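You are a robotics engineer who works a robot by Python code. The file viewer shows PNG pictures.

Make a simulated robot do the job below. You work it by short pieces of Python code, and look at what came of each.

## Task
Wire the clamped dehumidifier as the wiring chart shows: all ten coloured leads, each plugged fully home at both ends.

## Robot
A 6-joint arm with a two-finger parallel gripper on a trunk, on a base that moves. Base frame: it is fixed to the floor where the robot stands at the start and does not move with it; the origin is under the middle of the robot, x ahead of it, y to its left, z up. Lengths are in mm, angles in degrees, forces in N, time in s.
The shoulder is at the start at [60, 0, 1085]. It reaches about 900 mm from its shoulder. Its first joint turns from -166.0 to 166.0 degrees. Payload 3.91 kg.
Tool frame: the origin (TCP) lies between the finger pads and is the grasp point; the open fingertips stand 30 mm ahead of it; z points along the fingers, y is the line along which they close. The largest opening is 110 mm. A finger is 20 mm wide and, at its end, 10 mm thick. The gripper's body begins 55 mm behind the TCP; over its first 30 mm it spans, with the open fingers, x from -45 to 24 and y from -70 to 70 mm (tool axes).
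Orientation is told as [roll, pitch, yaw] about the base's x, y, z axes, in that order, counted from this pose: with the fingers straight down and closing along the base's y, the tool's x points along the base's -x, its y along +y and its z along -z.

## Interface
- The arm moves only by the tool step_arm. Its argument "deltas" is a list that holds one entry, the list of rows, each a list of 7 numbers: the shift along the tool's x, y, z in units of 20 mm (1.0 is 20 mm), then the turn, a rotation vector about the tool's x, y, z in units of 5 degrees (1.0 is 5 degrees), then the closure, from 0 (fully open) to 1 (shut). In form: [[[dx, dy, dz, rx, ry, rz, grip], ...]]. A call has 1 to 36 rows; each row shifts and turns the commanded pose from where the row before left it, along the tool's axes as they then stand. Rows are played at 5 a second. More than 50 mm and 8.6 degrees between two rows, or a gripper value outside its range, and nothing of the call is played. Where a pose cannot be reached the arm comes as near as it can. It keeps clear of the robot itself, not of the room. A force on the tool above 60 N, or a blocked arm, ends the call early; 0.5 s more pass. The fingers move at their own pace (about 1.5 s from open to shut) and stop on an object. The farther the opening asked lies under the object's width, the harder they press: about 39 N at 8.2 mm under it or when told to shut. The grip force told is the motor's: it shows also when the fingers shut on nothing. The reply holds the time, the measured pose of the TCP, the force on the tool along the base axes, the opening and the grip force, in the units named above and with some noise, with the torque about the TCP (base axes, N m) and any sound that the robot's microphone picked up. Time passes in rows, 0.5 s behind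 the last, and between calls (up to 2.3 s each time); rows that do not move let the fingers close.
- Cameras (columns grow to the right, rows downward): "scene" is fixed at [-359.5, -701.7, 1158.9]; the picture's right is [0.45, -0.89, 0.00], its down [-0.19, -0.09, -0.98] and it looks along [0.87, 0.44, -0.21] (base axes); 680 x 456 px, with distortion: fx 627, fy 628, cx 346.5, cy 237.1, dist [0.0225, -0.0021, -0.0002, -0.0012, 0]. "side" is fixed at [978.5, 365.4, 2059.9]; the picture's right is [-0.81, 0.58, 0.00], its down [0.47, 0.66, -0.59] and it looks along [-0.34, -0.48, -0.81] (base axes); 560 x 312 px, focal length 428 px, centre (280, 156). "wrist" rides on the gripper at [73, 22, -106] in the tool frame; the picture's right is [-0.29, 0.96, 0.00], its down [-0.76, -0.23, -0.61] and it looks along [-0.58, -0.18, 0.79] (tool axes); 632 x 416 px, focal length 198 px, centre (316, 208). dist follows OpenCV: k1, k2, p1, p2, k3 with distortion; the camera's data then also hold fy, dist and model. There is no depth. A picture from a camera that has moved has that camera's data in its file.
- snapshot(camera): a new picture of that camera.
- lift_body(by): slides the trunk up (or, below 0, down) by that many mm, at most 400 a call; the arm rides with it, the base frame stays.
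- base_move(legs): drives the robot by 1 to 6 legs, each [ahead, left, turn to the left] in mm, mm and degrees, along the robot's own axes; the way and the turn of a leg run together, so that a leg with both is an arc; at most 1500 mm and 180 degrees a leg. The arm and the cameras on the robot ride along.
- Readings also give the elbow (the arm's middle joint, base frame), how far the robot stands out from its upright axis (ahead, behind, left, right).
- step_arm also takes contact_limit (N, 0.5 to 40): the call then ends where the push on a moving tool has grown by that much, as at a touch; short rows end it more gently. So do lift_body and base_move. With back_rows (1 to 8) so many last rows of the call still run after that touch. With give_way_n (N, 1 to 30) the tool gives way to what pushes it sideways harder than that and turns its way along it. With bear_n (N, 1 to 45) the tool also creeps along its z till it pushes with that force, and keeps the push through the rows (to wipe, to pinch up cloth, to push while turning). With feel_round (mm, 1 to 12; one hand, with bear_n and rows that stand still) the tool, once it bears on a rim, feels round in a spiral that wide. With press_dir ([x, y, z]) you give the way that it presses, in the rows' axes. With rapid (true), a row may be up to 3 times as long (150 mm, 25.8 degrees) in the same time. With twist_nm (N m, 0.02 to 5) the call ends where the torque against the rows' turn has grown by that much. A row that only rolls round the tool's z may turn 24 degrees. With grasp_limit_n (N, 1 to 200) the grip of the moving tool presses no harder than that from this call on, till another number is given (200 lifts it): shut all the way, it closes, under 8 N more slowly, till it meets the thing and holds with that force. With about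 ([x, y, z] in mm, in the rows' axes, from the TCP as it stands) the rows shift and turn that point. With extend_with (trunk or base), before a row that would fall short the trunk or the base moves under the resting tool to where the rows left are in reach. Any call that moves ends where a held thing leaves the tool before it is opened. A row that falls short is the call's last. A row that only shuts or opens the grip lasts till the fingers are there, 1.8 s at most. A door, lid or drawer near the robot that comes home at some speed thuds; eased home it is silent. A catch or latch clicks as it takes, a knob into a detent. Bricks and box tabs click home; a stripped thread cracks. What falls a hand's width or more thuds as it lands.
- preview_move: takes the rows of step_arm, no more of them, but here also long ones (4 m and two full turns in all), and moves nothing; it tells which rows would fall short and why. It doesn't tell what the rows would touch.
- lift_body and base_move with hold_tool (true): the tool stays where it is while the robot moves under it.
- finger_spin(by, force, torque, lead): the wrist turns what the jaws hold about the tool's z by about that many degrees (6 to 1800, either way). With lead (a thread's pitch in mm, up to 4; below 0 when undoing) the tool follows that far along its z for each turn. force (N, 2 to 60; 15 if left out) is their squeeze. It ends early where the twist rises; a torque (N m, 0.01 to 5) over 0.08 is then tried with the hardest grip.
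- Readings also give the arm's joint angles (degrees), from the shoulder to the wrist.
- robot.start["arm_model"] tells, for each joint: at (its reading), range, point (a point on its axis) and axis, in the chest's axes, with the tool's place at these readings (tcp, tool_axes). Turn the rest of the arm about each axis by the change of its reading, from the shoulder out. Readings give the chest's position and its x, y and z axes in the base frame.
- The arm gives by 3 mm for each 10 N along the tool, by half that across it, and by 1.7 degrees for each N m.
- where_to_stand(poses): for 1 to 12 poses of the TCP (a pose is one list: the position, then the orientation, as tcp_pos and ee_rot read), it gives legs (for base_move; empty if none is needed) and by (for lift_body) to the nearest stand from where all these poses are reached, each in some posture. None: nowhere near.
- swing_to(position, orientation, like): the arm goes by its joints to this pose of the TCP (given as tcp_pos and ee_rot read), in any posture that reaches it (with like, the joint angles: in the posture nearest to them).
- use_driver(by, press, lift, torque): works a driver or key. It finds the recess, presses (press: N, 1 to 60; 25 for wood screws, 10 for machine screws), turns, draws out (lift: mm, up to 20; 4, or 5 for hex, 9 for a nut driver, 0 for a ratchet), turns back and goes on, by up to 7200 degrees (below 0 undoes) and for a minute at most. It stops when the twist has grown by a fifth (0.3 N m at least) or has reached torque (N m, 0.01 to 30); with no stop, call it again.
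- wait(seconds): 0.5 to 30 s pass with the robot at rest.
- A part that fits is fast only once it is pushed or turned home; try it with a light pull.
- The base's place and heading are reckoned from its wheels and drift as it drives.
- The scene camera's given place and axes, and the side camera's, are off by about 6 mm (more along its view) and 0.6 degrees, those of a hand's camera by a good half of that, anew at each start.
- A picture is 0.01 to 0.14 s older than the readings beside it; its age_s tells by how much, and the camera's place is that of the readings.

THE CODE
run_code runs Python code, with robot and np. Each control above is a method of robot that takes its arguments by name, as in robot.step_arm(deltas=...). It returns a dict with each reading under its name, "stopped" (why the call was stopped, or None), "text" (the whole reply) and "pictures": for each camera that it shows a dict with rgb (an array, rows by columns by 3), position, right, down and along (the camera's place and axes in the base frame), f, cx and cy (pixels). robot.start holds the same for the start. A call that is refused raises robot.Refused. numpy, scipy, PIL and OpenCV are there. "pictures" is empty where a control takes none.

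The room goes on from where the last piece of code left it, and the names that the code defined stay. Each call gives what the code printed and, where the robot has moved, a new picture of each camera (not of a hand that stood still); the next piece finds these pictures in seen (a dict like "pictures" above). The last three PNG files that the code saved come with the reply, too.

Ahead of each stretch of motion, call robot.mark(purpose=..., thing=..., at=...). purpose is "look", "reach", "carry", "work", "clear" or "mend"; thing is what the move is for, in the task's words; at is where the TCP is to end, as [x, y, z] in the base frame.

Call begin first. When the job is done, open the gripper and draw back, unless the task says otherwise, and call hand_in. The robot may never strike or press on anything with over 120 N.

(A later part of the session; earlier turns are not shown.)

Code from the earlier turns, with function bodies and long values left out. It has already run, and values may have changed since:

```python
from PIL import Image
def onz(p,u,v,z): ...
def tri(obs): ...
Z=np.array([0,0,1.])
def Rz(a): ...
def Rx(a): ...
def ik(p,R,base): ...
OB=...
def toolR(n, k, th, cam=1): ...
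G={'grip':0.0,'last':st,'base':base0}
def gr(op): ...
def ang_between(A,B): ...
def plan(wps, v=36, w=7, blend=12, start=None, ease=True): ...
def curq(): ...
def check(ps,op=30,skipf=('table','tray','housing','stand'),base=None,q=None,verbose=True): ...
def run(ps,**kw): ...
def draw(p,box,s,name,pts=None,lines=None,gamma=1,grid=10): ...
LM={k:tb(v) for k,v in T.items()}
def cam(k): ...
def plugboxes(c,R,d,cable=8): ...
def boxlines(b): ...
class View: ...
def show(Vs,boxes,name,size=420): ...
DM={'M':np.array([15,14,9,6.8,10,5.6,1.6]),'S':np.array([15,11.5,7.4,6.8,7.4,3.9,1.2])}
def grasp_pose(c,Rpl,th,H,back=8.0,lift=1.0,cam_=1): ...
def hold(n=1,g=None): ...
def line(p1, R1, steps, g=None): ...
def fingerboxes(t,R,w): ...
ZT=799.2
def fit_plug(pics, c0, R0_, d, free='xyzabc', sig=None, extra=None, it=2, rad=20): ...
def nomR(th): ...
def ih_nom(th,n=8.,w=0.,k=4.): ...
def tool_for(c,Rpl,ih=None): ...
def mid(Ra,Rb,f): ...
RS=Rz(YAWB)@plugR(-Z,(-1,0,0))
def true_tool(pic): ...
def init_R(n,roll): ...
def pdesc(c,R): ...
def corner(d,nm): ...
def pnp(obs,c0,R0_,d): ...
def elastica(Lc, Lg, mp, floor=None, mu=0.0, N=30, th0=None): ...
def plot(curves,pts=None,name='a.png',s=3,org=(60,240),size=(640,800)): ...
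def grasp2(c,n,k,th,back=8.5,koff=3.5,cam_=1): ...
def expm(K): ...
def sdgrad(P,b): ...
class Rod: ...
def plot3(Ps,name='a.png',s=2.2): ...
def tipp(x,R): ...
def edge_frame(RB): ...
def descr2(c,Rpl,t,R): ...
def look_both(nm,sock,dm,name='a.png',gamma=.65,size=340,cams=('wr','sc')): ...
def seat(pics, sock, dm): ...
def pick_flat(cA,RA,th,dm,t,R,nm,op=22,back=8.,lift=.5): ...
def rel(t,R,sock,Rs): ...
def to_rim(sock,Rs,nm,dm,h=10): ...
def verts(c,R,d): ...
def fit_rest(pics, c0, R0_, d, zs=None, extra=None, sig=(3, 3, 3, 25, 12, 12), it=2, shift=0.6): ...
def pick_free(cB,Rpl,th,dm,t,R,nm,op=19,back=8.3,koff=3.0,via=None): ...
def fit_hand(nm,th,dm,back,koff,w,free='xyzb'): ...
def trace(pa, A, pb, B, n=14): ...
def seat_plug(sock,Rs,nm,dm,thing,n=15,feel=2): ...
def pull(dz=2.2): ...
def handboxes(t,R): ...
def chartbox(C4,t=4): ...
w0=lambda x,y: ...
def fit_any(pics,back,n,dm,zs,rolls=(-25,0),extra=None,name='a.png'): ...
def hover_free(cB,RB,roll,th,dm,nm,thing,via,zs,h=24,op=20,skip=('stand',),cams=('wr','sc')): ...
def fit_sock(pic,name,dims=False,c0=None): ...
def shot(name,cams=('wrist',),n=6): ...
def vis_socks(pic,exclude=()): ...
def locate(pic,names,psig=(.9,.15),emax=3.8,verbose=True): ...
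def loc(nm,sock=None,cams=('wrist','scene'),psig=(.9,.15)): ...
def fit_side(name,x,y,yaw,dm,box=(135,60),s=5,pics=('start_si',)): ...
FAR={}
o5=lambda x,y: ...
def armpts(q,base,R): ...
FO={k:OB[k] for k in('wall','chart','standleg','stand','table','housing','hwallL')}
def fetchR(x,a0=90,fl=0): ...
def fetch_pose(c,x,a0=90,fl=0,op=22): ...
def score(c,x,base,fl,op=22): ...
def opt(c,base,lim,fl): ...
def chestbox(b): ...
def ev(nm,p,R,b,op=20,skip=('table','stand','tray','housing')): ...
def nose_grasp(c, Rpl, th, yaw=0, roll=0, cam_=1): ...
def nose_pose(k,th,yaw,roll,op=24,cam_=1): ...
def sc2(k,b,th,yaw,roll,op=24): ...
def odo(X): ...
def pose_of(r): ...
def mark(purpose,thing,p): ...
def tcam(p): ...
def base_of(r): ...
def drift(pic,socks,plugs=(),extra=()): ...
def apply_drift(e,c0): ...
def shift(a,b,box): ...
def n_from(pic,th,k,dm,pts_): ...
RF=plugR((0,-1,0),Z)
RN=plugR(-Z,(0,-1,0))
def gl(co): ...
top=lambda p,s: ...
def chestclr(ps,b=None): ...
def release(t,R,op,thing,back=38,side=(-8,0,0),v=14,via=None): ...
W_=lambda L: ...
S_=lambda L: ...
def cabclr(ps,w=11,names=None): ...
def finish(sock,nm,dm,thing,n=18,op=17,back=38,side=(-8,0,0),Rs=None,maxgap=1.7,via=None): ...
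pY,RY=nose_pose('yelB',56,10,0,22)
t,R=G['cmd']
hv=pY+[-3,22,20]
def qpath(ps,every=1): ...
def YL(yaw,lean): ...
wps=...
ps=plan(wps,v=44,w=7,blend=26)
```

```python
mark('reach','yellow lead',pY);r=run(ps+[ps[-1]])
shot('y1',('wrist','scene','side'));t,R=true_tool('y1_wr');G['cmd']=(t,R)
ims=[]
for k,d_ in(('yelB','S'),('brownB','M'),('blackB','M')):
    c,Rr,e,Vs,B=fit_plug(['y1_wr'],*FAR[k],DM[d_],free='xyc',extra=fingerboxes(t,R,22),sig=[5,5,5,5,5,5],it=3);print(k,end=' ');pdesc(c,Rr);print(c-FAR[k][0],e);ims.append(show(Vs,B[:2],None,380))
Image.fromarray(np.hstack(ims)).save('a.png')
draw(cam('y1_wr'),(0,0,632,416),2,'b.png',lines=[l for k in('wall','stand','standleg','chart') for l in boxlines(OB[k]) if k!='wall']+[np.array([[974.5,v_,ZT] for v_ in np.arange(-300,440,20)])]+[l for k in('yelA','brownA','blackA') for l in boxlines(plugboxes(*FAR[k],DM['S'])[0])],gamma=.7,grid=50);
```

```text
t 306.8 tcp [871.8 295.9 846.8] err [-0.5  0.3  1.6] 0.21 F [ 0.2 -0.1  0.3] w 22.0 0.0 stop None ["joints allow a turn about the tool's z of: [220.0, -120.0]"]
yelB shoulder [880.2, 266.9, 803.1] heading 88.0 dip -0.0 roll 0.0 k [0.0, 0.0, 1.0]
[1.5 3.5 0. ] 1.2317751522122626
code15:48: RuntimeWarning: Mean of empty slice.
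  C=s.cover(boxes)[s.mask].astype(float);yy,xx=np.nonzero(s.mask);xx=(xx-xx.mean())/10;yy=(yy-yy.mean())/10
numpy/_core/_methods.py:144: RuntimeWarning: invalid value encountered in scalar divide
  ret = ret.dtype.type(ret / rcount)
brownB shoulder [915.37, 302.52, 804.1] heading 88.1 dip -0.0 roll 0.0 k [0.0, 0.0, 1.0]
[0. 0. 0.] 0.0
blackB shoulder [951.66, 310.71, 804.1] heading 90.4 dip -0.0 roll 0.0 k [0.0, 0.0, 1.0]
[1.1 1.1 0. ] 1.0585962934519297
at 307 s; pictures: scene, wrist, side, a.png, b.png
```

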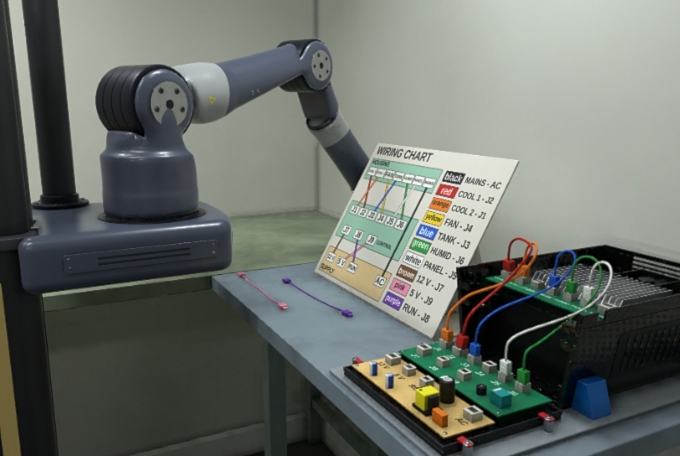

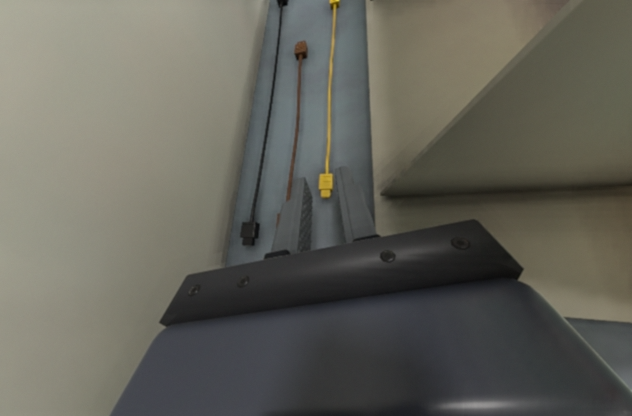

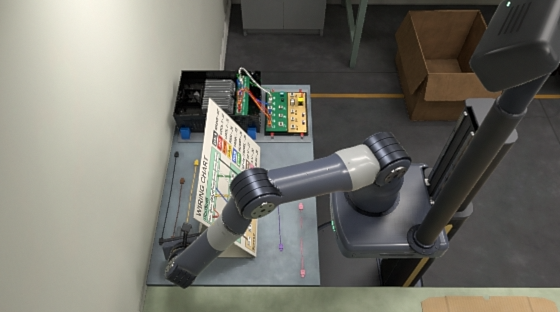

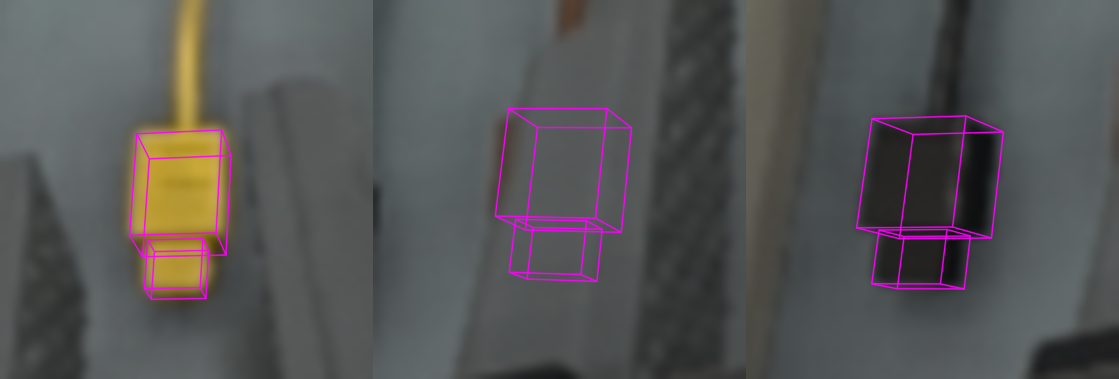

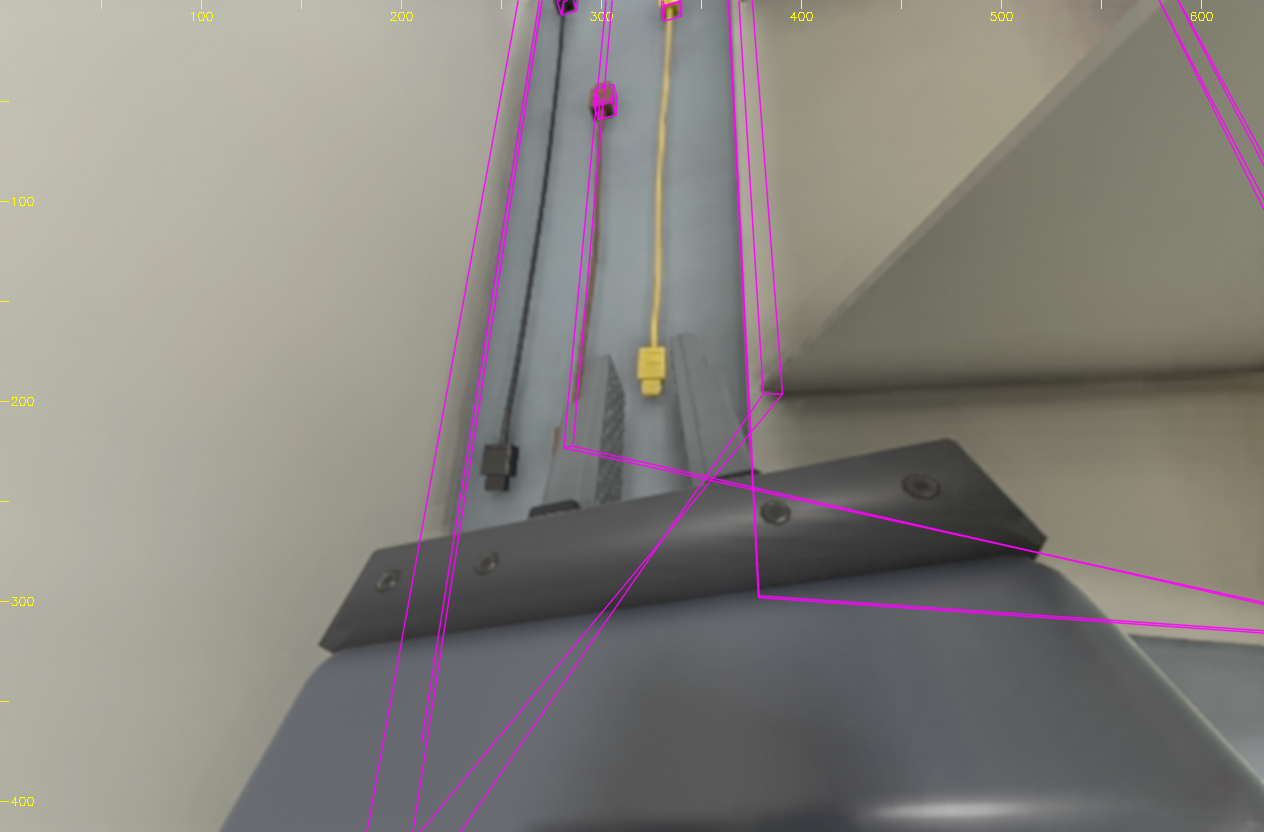

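```python
c,Rr,e,Vs,B=fit_plug(['y1_wr'],*FAR['yelB'],DM['S'],free='xyc',extra=fingerboxes(t,R,22),sig=[5,5,5,5,5,5],it=3);FAR['yelB']=(c,Rr)
print(sc2('yelB',G['base'],56,11.5,0,op=22))
pY,RY=nose_pose('yelB',56,11.5,0,22)
ps=line(pY,RY,[4,6,7,6,4,2,1,.6],gr(22));assert check(ps,op=22,skipf=('table','counter'))
r=run(ps+[ps[-1]],contact_limit=2.5)
shot('y2',('wrist',));t,R=true_tool('y2_wr');print(t-pY,'C1 z',(t+R@[-10,0,30])[2])
c,Rr,e,Vs,B=fit_plug(['y2_wr'],*FAR['yelB'],DM['S'],free='xyc',extra=fingerboxes(t,R,22),sig=[4,4,4,5,5,5]);pdesc(c,Rr);print(e,R.T@(c-t));show(Vs,B[:2]+B[3:5],'a.png',420);
```

```text
(np.float64(16.005819648374846), 'arm-chart', array([-21.4,  87.6,  45.9, -56.8,  75.3, -47.1]))
rows 8 margin 30 maxjump 2 clear (16.0, 'arm-chart', 7) qend [-21.4  87.6  45.9 -56.8  75.3 -47.1]
t 308.9 tcp [878.8 276.6 825.4] err [ 1.8 -0.5  0.2] 0.23 F [-0.   0.4 -0.1] w 22.0 0.0 stop None ["joints allow a turn about the tool's z of: [220.0, -120.0]"]
[1.6 0.6 0. ] C1 z 800.1962575078761
shoulder [880.52, 267.22, 803.1] heading 88.2 dip -0.0 roll 0.0 k [0.0, 0.0, 1.0]
1.5304917756068943 [-12.4  -0.1  21.1]
at 309 s; pictures: scene, wrist, side, a.png
```

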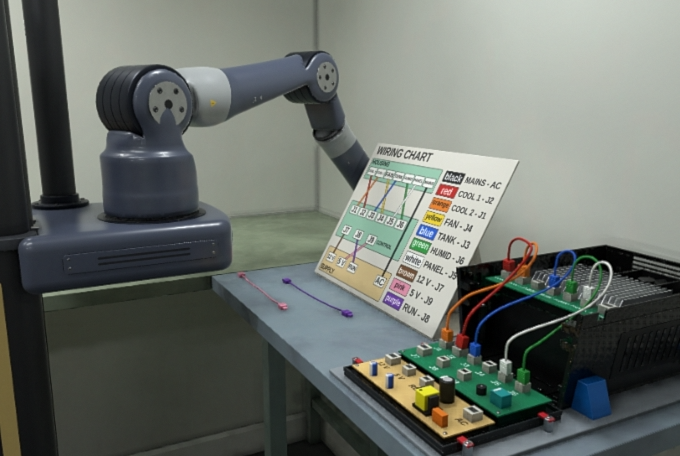

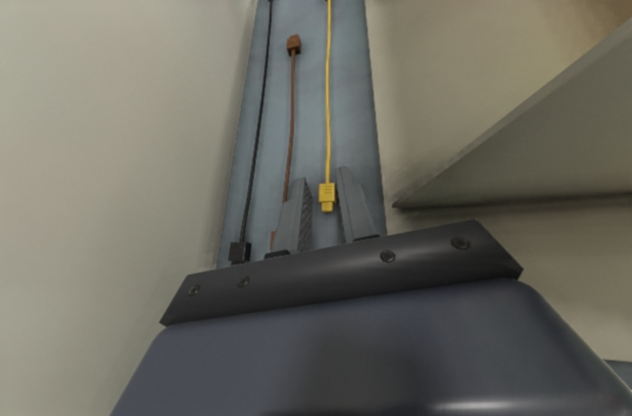

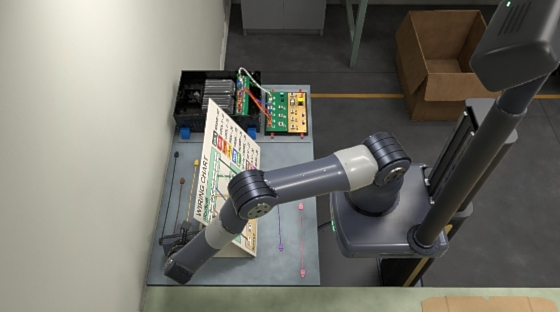

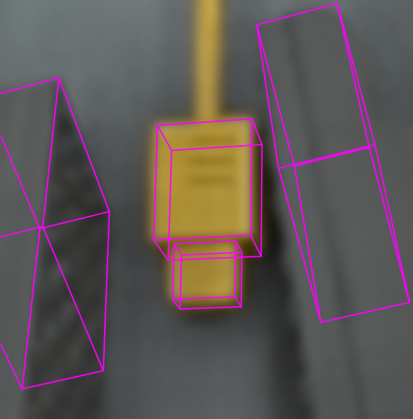

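```python
G['cmd']=(t,R);r=run(hold(2,1.0))
def c1pose(x,Rt): return np.array(x,float)-Rt@np.array([-10,0,30.]),Rt
C1=t+R@[-10,0,30]
if 9.5<r['gripper_width']<12.5:
    W=[(C1+[0,14,9],R),((877,430,812),YL(104,55)),((852,520,812),YL(122,55)),((806,572,810),YL(137,56)),((797,581,803),YL(138,56))]
    ps=plan([c1pose(a,b)+(1.0,) for a,b in W],v=26,w=6,blend=14)
    if check(ps,op=11,skipf=('table','counter')):
        mark('carry','yellow lead',ps[-1][0]);r=run(ps+[ps[-1]])
        shot('y3',('wrist','scene','side'))
```

```text
t 309.7 tcp [879.5 277.7 825.9] err [0.9 0.  0.7] 0.1 F [ 0.1 -0.8  0.4] w 10.5 38.9 stop None ['mean force: [0.08, 0.04, 0.0]', "joints allow a turn about the tool's z of: [220.0, -120.0]"]
rows 16 margin 20 maxjump 5 clear (21.7, 'arm-chart', 0) qend [-53.4  88.5  42.6 -59.9  72.4 -51.8]
t 313.3 tcp [782.9 593.8 829.9] err [ 0.2 -0.1  1.8] 0.36 F [-0.2 -0.  -0.3] w 10.9 39.0 stop None ["joints allow a turn about the tool's z of: [220.0, -120.0]"]
at 313 s; pictures: scene, wrist, side
```

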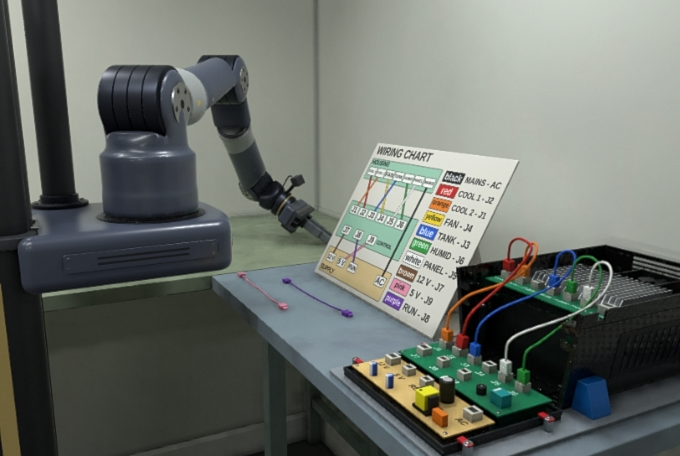

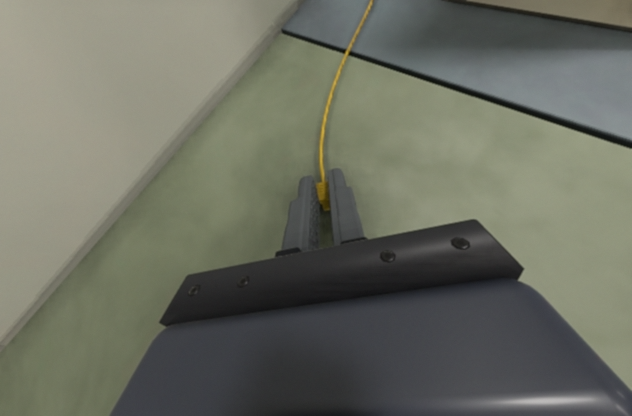

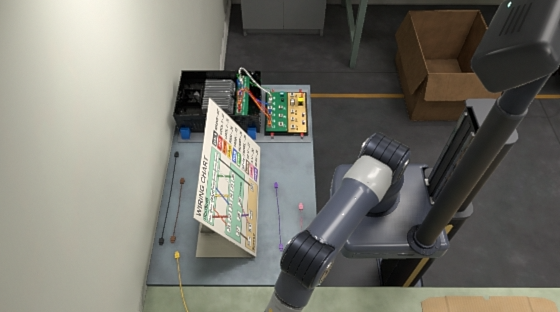

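```python
p_=cam('y3_si');X=onz(p_,177,256,803);X2=onz(p_,180.5,280,800.5);print(X,X2)
hd=np.degrees(np.arctan2(*(X-X2)[1::-1]))
best=None
for dx in(-4,0,4):
    Rq=Rz(hd);o=fit_plug(['y3_si'],X+(3.5+dx)*Rq[:,0],Rq,DM['S'],free='xyc',sig=[5,5,5,8,8,8],it=3);pdesc(*o[:2]);print(o[2])
    if best is None or o[2]<best[2]: best=o
cA,RA=best[:2];show(best[3],best[4][:2],'a.png',400)
for th,back in((50,10),(53,9.3),(47,10.8)):
    for yaw in(0,5):
        pg,Rg=grasp_pose(cA,Rz(yaw)@RA,th,7.8,back,.5);ev(f'{th} {yaw}',pg,Rg,G['base'],22,skip=('table','counter'))
```

```text
[893.5 353.9 803. ] [873.6 428.3 800.5]
shoulder [896.61, 346.22, 803.0] heading -76.2 dip -0.0 roll 0.0 k [0.0, 0.0, 1.0]
1.5096885424190942
shoulder [896.22, 346.34, 803.0] heading -76.4 dip -0.0 roll 0.0 k [0.0, 0.0, 1.0]
1.513171597618566
shoulder [896.29, 346.19, 803.0] heading -76.6 dip -0.0 roll 0.0 k [0.0, 0.0, 1.0]
1.491234839775297
50 0 [-28.1  90.8  33.7 -48.9  78.6 -54.2] 27 29.9 body-counter chest 387
50 5 [-28.4  88.3  39.9 -51.8  73.4 -53.8] 30 29.9 body-counter chest 377
53 0 [-28.7  92.5  31.6 -51.   81.  -53.7] 25 25.1 body-counter chest 387
53 5 [-29.1  89.8  38.2 -53.9  75.7 -52.9] 28 25.1 body-counter chest 377
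47 0 [-27.4  89.2  35.6 -46.8  76.2 -54.9] 29 33.7 finger-stand chest 387
47 5 [-27.7  86.8  41.4 -49.6  71.2 -54.9] 31 30.8 finger-stand chest 377
at 313 s; pictures: a.png
```

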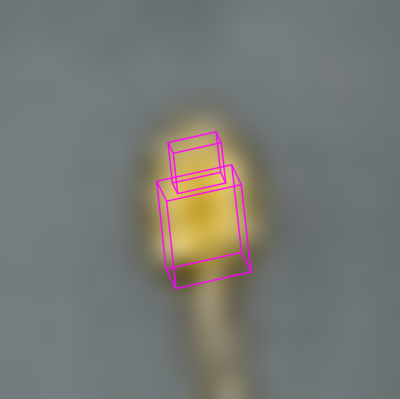

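```python
p_,R_=G['cmd'];r=run([(p_-[0,0,d_],R_,1.0) for d_ in(1.5,2.7,3.6,4.4,5.2)],contact_limit=2.5)
p_,R_=G['cmd'];pg,Rg=grasp_pose(cA,RA,51,7.8,9.8,.5);hv=pg+24*(.6*Z-.5*Rg[:,2])
mark('reach','yellow lead',pg)
ps=[(p_+[0,0,.4],R_,gr(22))]+plan([(p_+[-3,3,26],R_,gr(22)),((850,500,872),mid(R_,Rg,.6),gr(22)),(hv+[-6,28,8],Rg,gr(22)),(hv,Rg,gr(22))],v=30,w=6,blend=12)
ps=[(a,b,gr(22)) for a,b,c_ in ps]
assert check(ps,op=22,skipf=('table','counter'))
run(ps[:1]);r=run(ps[1:]+[ps[-1]])
shot('y4',('wrist','scene','side'));t,R=true_tool('y4_wr');G['cmd']=(t,R)
outs=[fit_plug(['y4_wr'],cA+dx*RA[:,0],RA,DM['S'],free='xyc',extra=fingerboxes(t,R,22),sig=[4,4,4,8,8,8],it=3) for dx in(-4,0,4)]
c,Rr,e,Vs,B=min(outs,key=lambda o:o[2]);pdesc(c,Rr);print(e);show(Vs,B[:2],'a.png',420);
```

```text
t 315.2 tcp [782.5 592.4 824.8] err [-0.2 -1.5  1.9] 0.36 F [-0.   0.2  1.1] w 10.9 39.1 stop stopped in row 5: the force on the tool changed by as much as was asked; the commanded pose now lies on the row's line, as far along as the tool got ["joints allow a turn about the tool's z of: [220.0, -120.0]", "stopped in row 5: the force on the tool changed by as much as was asked; the commanded pose now lies on the row's line, as far along as the tool got"]
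rows 13 margin 29 maxjump 3 clear (21.2, 'body-counter', 0) qend [-29.1  88.7  34.6 -49.1  80.6 -54.4]
t 315.8 tcp [783.  592.4 826.6] err [ 0.5 -0.   1.4] 0.55 F [ 0.7 -0.1 -0.6] w 21.8 0.0 stop None ["joints allow a turn about the tool's z of: [220.0, -120.0]"]
t 318.7 tcp [886.9 381.5 847.9] err [-1.   0.1 -0.3] 0.32 F [ 0.3  0.3 -0.1] w 21.8 0.0 stop None ["joints allow a turn about the tool's z of: [220.0, -110.0]"]
shoulder [897.19, 347.29, 803.0] heading -76.6 dip -0.0 roll 0.0 k [0.0, 0.0, 1.0]
1.0974529428354245
at 319 s; pictures: scene, wrist, side, a.png
```

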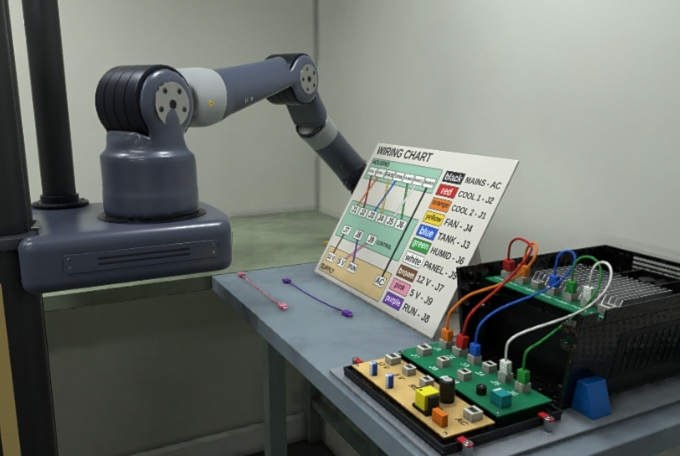

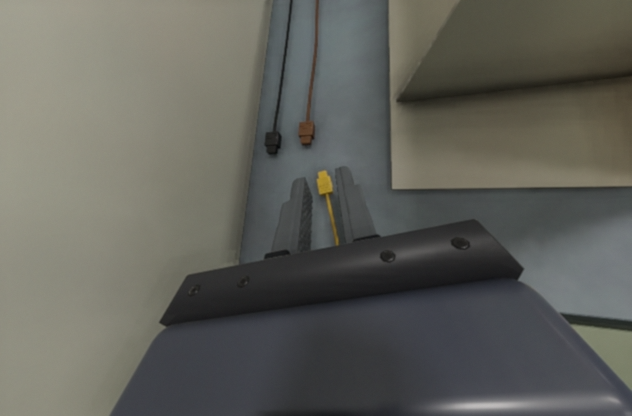

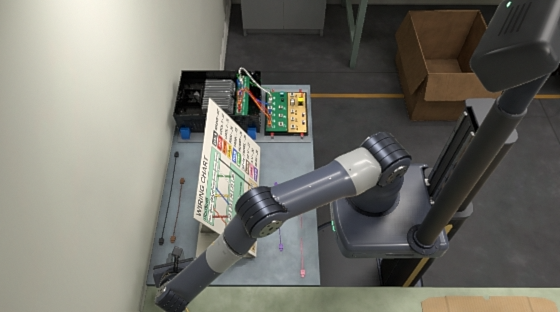

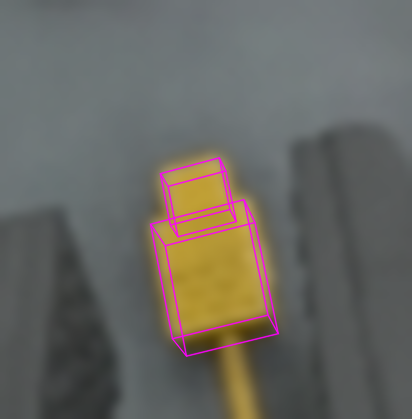

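```python
def pick_flat2(cA,RA,th,dm,nm,op=21,back=10.,skip=('table','counter')):
    pg,Rg=grasp_pose(cA,RA,th,dm[2],back,1.0)
    ps=line(pg,Rg,[4,5.5,5.5,5,3,1.5,.8],gr(op))+[(pg-[0,0,d_],Rg,gr(op)) for d_ in(.6,1.2,1.7,2.2,2.7,3.2)]
    assert check(ps[:7],op=op,skipf=skip)
    r=run(ps,contact_limit=2.0)
    p0,R_=G['cmd'];up=[0,0,.4] if r['stopped'] else [0,0,0]
    shot(nm+'o',('wrist',));t,R=true_tool(nm+'o_wr')
    k_=dm[2]/2-.6;c0=t+R@ih_nom(th,back,0,k_)[0]
    c,Rr,e,Vs,B=fit_plug([nm+'o_wr'],c0,R@nomR(th),dm,free='xyc',extra=fingerboxes(t,R,op));print('open fit',round(e,2),'C1 z',round((t+R@[-10,0,30])[2],1));ih=descr2(c,Rr,t,R)
    im1=show(Vs,B[:2]+B[3:5],None,400);N=nomR(th);n_=(N.T@(ih[0]-[-10,0,30]))[0]
    r=run([(p0+up,R_,1.0)]*2)
    shot(nm,('wrist','scene'));t,R=true_tool(nm+'_wr');G['cmd']=(t,R)
    ih=ih_nom(th,n_,0,k_-.3);v=View(cam(nm+'_wr'),t+R@ih[0]-4*(R@ih[1])[:,0],20)
    Image.fromarray(np.hstack([im1,show([v],plugboxes(t+R@ih[0],R@ih[1],dm)[:2],None,400)])).save('a.png');return ih
cA,RA=c.copy(),Rr.copy()
for k in('brownB','blackB'):
    o=fit_plug(['y4_wr'],*FAR[k],DM['M'],free='xyc',sig=[5,5,5,5,5,5],it=3);print(k,end=' ');pdesc(*o[:2]);FAR[k]=o[:2]
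IH=pick_flat2(cA,RA,51,DM['S'],'y5',op=21,back=9.8)
```

```text
brownB shoulder [915.94, 304.38, 804.1] heading 89.9 dip -0.0 roll 0.0 k [0.0, 0.0, 1.0]
blackB shoulder [951.6, 311.54, 804.1] heading 90.6 dip -0.0 roll 0.0 k [0.0, 0.0, 1.0]
rows 7 margin 27 maxjump 2 clear (28.8, 'body-counter', 6) qend [-28.3  91.3  32.8 -49.6  79.6 -54.2]
t 321.6 tcp [891.9 371.6 828.2] err [ 0.9 -1.8  4.6] 0.45 F [-0.5  0.2  0.8] w 21.8 0.0 stop stopped in row 12: the force on the tool changed by as much as was asked; the commanded pose now lies on the row's line, as far along as the tool got ["joints allow a turn about the tool's z of: [220.0, -110.0]", "stopped in row 12: the force on the tool changed by as much as was asked; the commanded pose now lies on the row's line, as far along as the tool got"]
open fit 1.22 C1 z 798.9
theta 51.0 shoulder from C1 [9.91, 0.09, 3.3] y in plug axes [0.005, -1.0, 0.0]
t 322.4 tcp [891.6 371.4 828.3] err [-0.2 -0.2 -0.3] 0.22 F [-0.2 -0.3 -0.4] w 10.6 39.2 stop None ["joints allow a turn about the tool's z of: [220.0, -110.0]"]
at 322 s; pictures: scene, wrist, side, a.png
```

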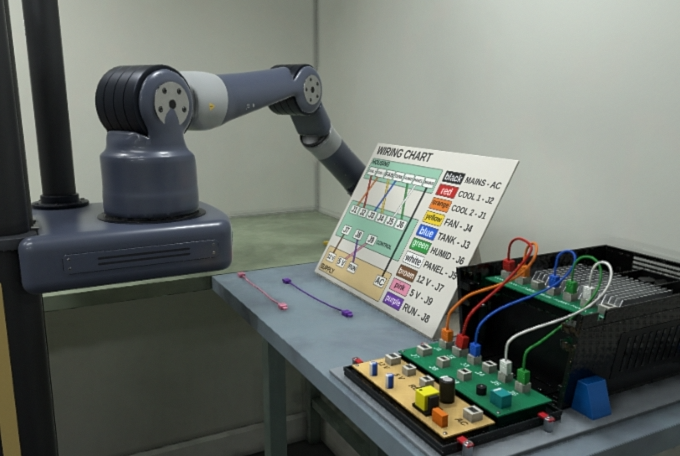

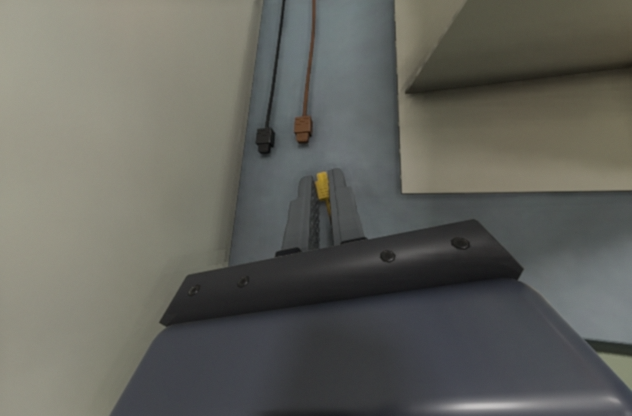

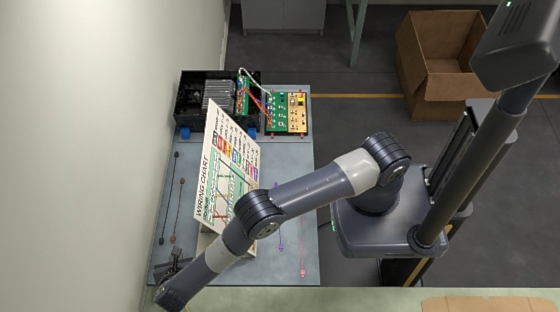

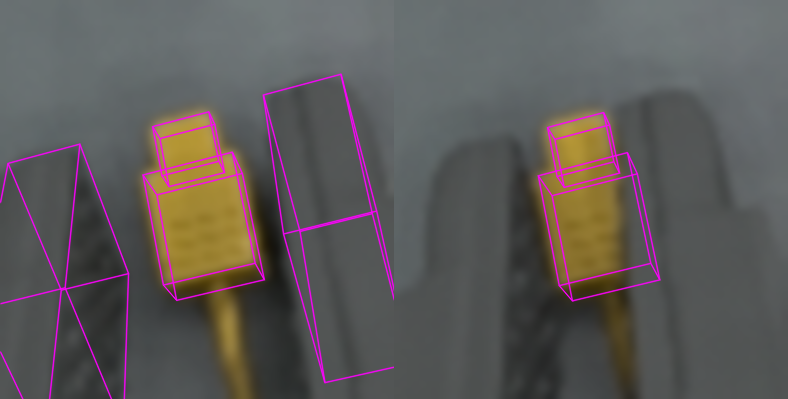

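```python
t,R=G['cmd'];c,Rp=t+R@IH[0],R@IH[1]
W=[(c+[-6,10,22],Rp),((850,405,930),Rp),((770,430,1045),Rp),((640,425,1055),mid(Rp,RF,.7)),((552,350,1052),RF),((548,150,1032),mid(RF,RN,.4)),((554,20,1012),mid(RF,RN,.85)),((558,-55,1004),RN)]
ps=plan([tool_for(a,b)+(1.0,) for a,b in W],v=34,w=7,blend=24)
ok=check(ps,op=11,skipf=('table','counter'));print(chestclr(ps))
if ok:
    mark('carry','yellow lead',tool_for(LM['J4'],RS)[0]);r=run(ps+[ps[-1]])
    shot('y6',('wrist','scene','side'))
```

```text
rows 33 margin 16 maxjump 17 clear (36.4, 'body-counter', 0) qend [  60.4   47.6   78.9   18.5   88.5 -156.2]
102
t 330.0 tcp [ 557.2  -79.  1030.5] err [-0.8 -0.4 -0.4] 0.35 F [-0.5 -0.1 -0.6] w 10.8 39.6 stop None ["joints allow a turn about the tool's z of: [320.0, -10.0]"]
at 334 s; pictures: scene, wrist, side
```

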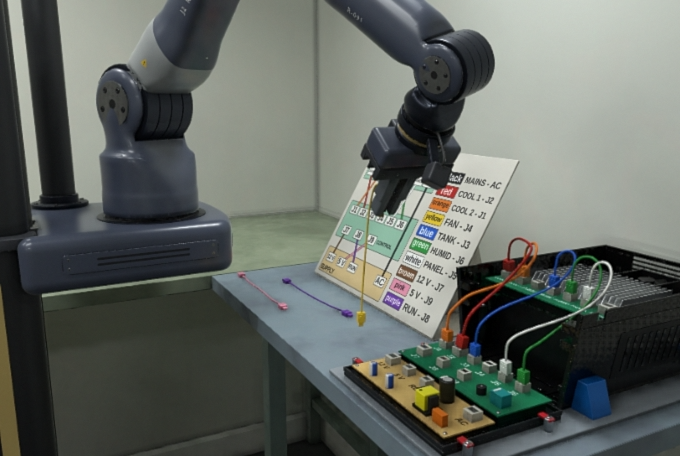

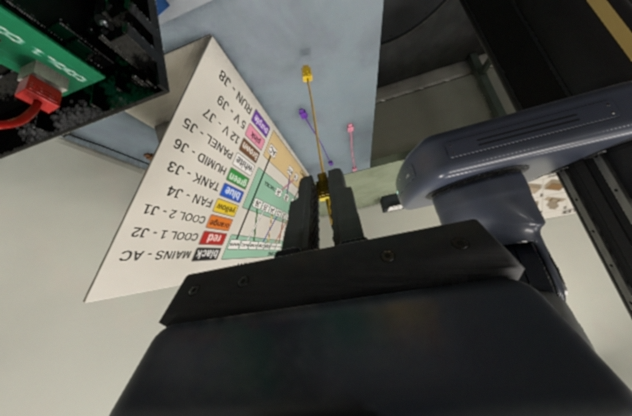

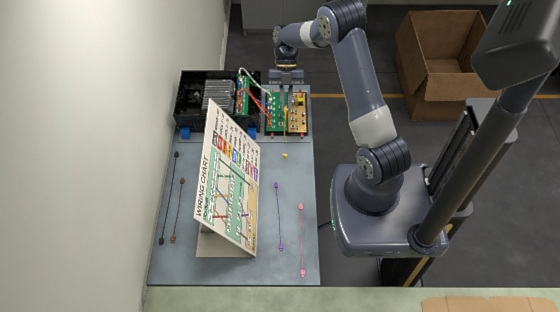

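```python
t,R=true_tool('y6_wr');G['cmd']=(t,R)
print(tri([(cam('y6_wr'),305.5,66),(cam('y6_sc'),361,326)]))
W=[((556,-70,984),RN),((560,-135,945),RN),((568,-188,903),mid(RN,RS,.25)),((588,-222,880),mid(RN,RS,.85)),(LM['J4']+[-2,0,24],RS)]
ps=plan([tool_for(a,b)+(1.0,) for a,b in W],v=22,w=6,blend=16)
ok=check(ps,op=11,skipf=('table',));print(chestclr(ps),cabclr(ps))
if ok:
    r=run(ps+[ps[-1]])
    t,R=loc('y7','J4',('wrist','scene','side'));rel(t,R,'J4',RS);G['cmd']=(t,R);look_both('y7','J4',DM['S'])
```

```text
(array([558.9,  -1.1, 820. ]), [1.6, 1.6])
rows 22 margin 14 maxjump 5 clear (31.6, 'finger-tray', 21) qend [  72.    62.7   82.4   65.1   41.  -124.5]
168 {'red': (39.8, 19), 'orange': (62.0, 8), 'blue': (9.7, 20), 'white': (13.8, 21)}
t 338.5 tcp [ 589.1 -227.2  889.3] err [1.3 0.8 1.1] 0.33 F [ 0.1  0.2 -0.1] w 10.7 39.3 stop None ["joints allow a turn about the tool's z of: [290.0, -40.0]"]
pose error [-1.14, -0.85, -0.06, 0.02, 0.0, -0.09] n 10 of 10 res [0.1, 0.8, 0.7, 0.7, 0.4, 0.3, 0.1, 0.0, 0.1, 0.2]
J4 plug - socket [-2.52, 0.74, 24.76] [-0.2  0.1  0.3]
at 339 s; pictures: scene, wrist, side, a.png
```

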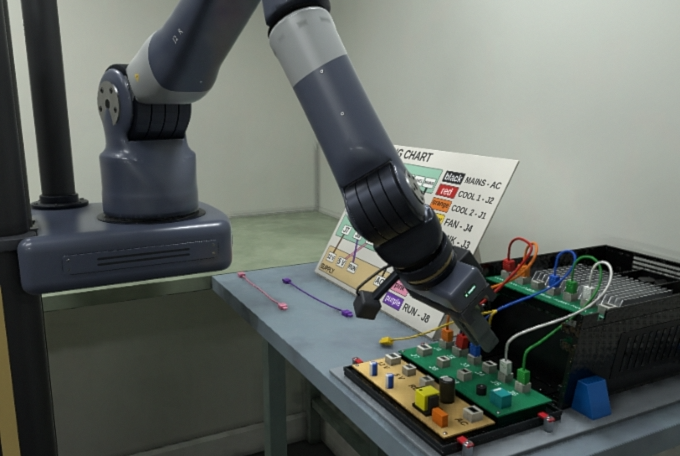

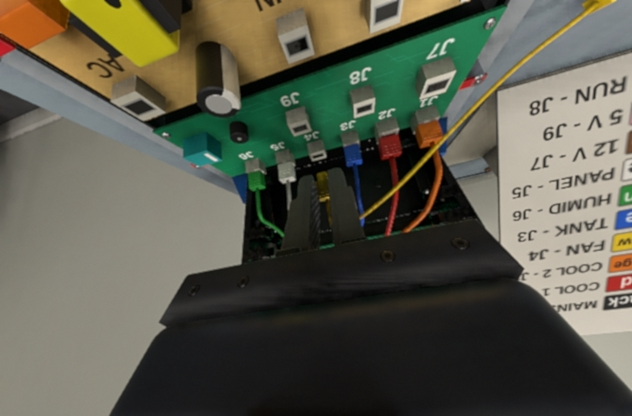

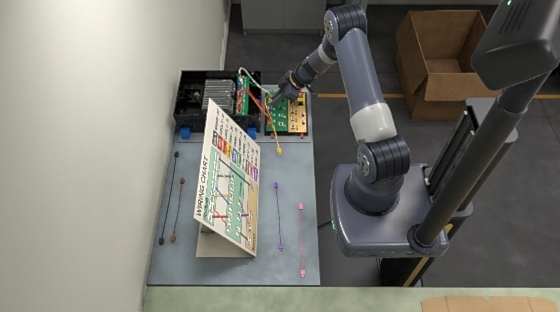

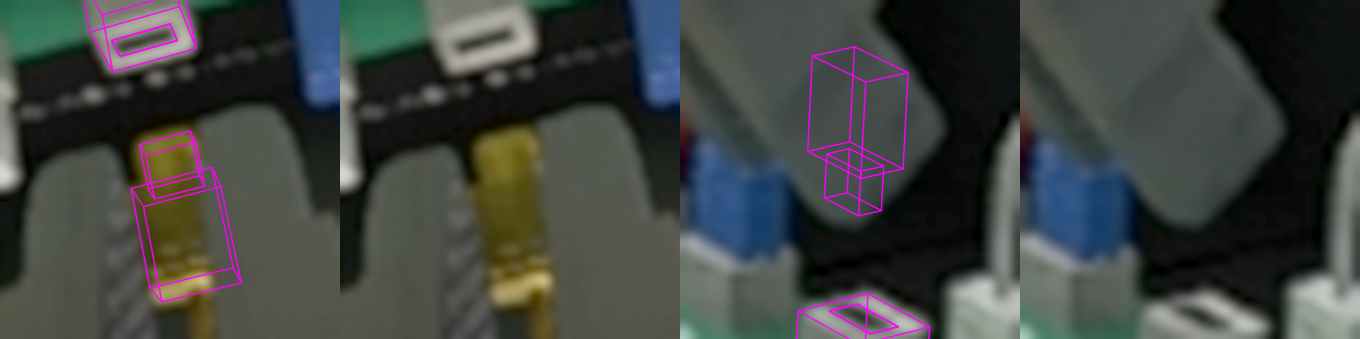

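```python
r=to_rim('J4',RS,'y8',DM['S'],h=10)
d=G['cmd'][0]+G['cmd'][1]@IH[0]-LM['J4']
if not r['stopped'] and np.abs(d[:2]).max()<2:
    ok=finish('J4','y9',DM['S'],'yellow lead',n=18,op=16,back=40,side=(-10,0,0),maxgap=1.8);print(ok)
```

```text
t 340.1 tcp [ 591.2 -229.8  872.5] err [ 1.4 -1.8 -1.7] 0.39 F [-0.3  0.4  0.2] w 10.7 38.7 stop None ["joints allow a turn about the tool's z of: [290.0, -40.0]"]
pose error [-1.99, -1.12, 0.47, 0.02, -0.04, -0.11] n 10 of 10 res [0.3, 1.2, 1.2, 0.7, 0.3, 0.2, 0.2, 0.1, 0.1, 0.3]
J4 plug - socket [0.48, -0.61, 9.61] [ 0.3 -0.1 -0.2]
t 342.5 tcp [ 591.9 -227.5  872.6] err [2.1 0.5 2.4] 0.19 F [1.5 0.1 0.3] w 10.7 39.0 stop None ["joints allow a turn about the tool's z of: [300.0, -40.0]"]
t 346.0 tcp [ 591.5 -227.6  862.7] err [ 1.7  0.3 -7.5] 2.61 F [-0.2  0.3  3.4] w 10.7 39.5 stop stopped in row 3: it sank and bears again, or is held from two sides; the commanded pose is now the measured one ['mean force: [1.08, -0.53, 7.66]', "joints allow a turn about the tool's z of: [300.0, -40.0]", 'the tool went since the first touch: [-1.0, 0.8, -6.0]', 'heard: snap', 'stopped in row 3: it sank and bears again, or is held from two sides; the commanded pose is now the measured one']
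pose error [-2.13, -0.57, -0.73, 0.06, 0.03, 0.04] n 7 of 10 res [0.6, 1.2, 1.0, 0.4, 0.3, 0.1, 0.4]
J4 plug - socket [0.61, 0.37, -0.34] [-0.  -2.7  0.1]
t 347.3 tcp [ 591.7 -227.7  863. ] err [ 2.5 -0.  -1.9] 0.31 F [-1.3  1.5 -3.6] w 10.7 39.3 stop None ['mean force: [-0.14, 1.4, -3.72]', "joints allow a turn about the tool's z of: [300.0, -40.0]"]
pull force [-0.14, 1.4, -3.72]
t 348.2 tcp [ 591.2 -229.   862.3] err [ 2.1 -1.3 -1. ] 0.37 F [-0.2 -0.3  0.4] w 15.8 0.1 stop None ["joints allow a turn about the tool's z of: [300.0, -40.0]"]
t 350.5 tcp [ 554.6 -227.6  893. ] err [ 2.  -0.1 -0.2] 0.35 F [-0.1 -0.1 -0.1] w 15.8 0.1 stop None ["joints allow a turn about the tool's z of: [300.0, -40.0]"]
pose error [-0.46, -0.05, 0.06, 0.08, -0.03, 0.02] n 12 of 12 res [0.1, 0.9, 0.6, 0.2, 0.1, 0.1, 0.0, 0.2, 0.1, 0.1, 0.1, 0.6]
seat -0.25 0.0
True
at 351 s; pictures: scene, wrist, side, a.png, b.png
```

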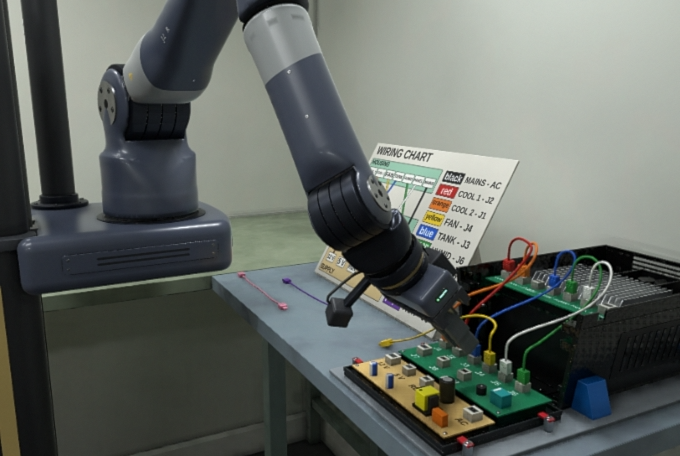

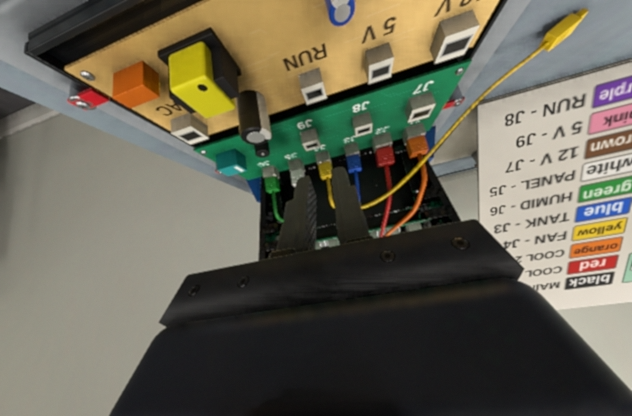

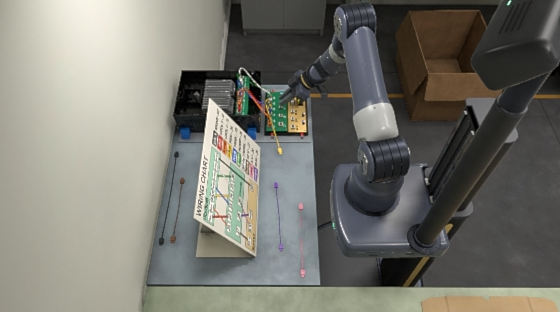

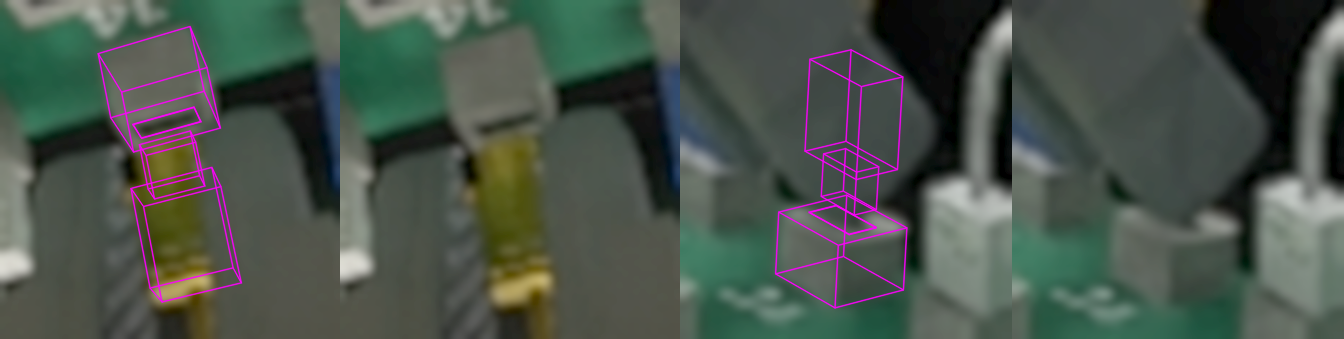

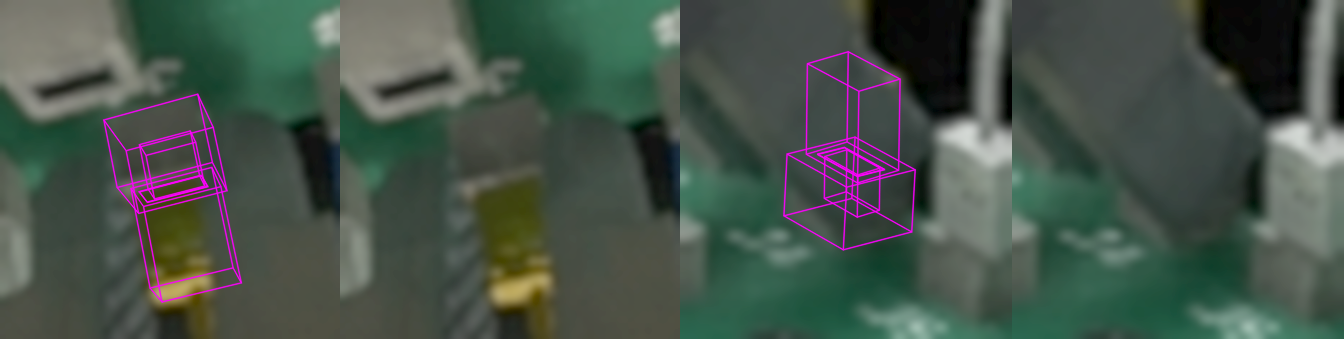

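```python
b_,e1=tri([(cam('y9r_wr'),547,45),(cam('y9r_si'),279.5,149),(cam('y9r_sc'),391.5,341)])
n_,e2=tri([(cam('y9r_wr'),585,11),(cam('y9r_si'),281,155.5),(cam('y9r_sc'),380,345)])
print(b_,e1,n_,e2,np.linalg.norm(n_-b_))
cB,RB=fit_any(['y9r_wr','y9r_sc','y9r_si'],b_,n_-b_,DM['S'],ZT,rolls=(-55,-30,-5,20))
```

```text
[579.4 -52.5 809.1] [1.2, 4.0, 2.9] [573.5 -31.4 797.2] [1.5, 3.2, 2.2] 24.923894434940795
3.94 shoulder [576.72, -40.51, 800.81] heading 106.4 dip 24.5 roll -48.2 k [-0.79, 0.05, 0.61]
2.12 shoulder [577.82, -38.13, 801.23] heading 103.1 dip 23.4 roll -3.5 k [-0.15, 0.37, 0.92]
2.15 shoulder [576.8, -39.39, 802.04] heading 102.6 dip 23.6 roll -3.6 k [-0.15, 0.38, 0.91]
3.59 shoulder [576.87, -40.13, 800.7] heading 98.3 dip 30.0 roll 11.2 k [0.12, 0.51, 0.85]
at 351 s; pictures: a.png
```

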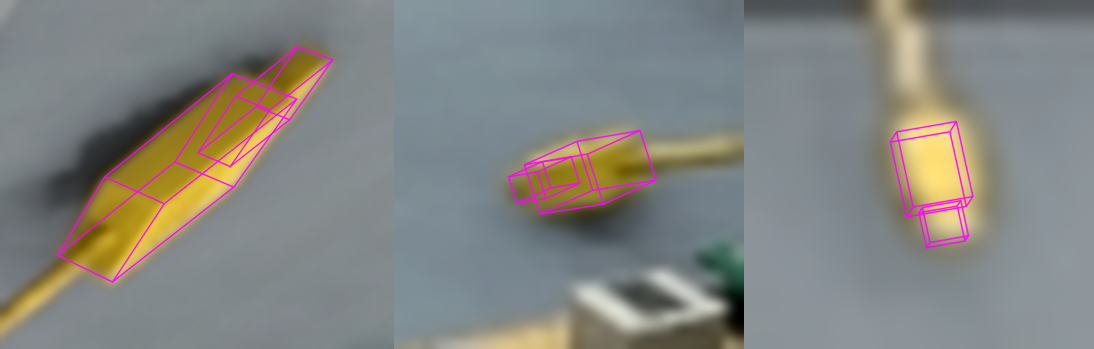

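```python
cB=np.array([576,-41,803.6])
for th,ro in((50,0),(46,0),(46,-3),(50,-4)):
    Rq=RB@Rx(ro);pg,Rg=grasp2(cB,Rq[:,0],Rq[:,2],th,10.5,2.8);ev(f'{th} {ro}',pg,Rg,G['base'],19,skip=('table',))
cB2,RB2=hover_free(cB,RB,-2,47,DM['S'],'y10','yellow lead',[((550,-200,925),.15),((560,-115,915),.75)],ZT,h=25,op=19,skip=('table',))
```

```text
50 0 [53.2 66.  82.7 15.4 56.  10.7] 52 -1.3 body-hwallL chest 168
46 0 [52.5 64.1 86.1 15.1 50.5 11.2] 54 6.7 body-hwallL chest 159
46 -3 [53.6 64.  86.8 17.5 49.8  6.5] 54 9.0 body-hwallL chest 152
50 -4 [54.5 65.8 83.5 18.  55.2  4.9] 52 4.2 body-hwallL chest 160
rows 16 margin 43 maxjump 13 clear (13.1, 'body-hwallL', 15) qend [53.6 61.1 86.5 16.  54.   8.8]
t 354.3 tcp [577.6 -58.5 861.3] err [ 0.9 -0.5 -0.6] 0.35 F [-0.4  0.2  0.1] w 18.7 0.1 stop None ["joints allow a turn about the tool's z of: [160.0, -180.0]"]
shoulder [575.47, -39.89, 804.2] heading 105.4 dip 26.9 roll -7.5 k [-0.24, 0.4, 0.88]
2.21
at 354 s; pictures: scene, wrist, side, a.png
```

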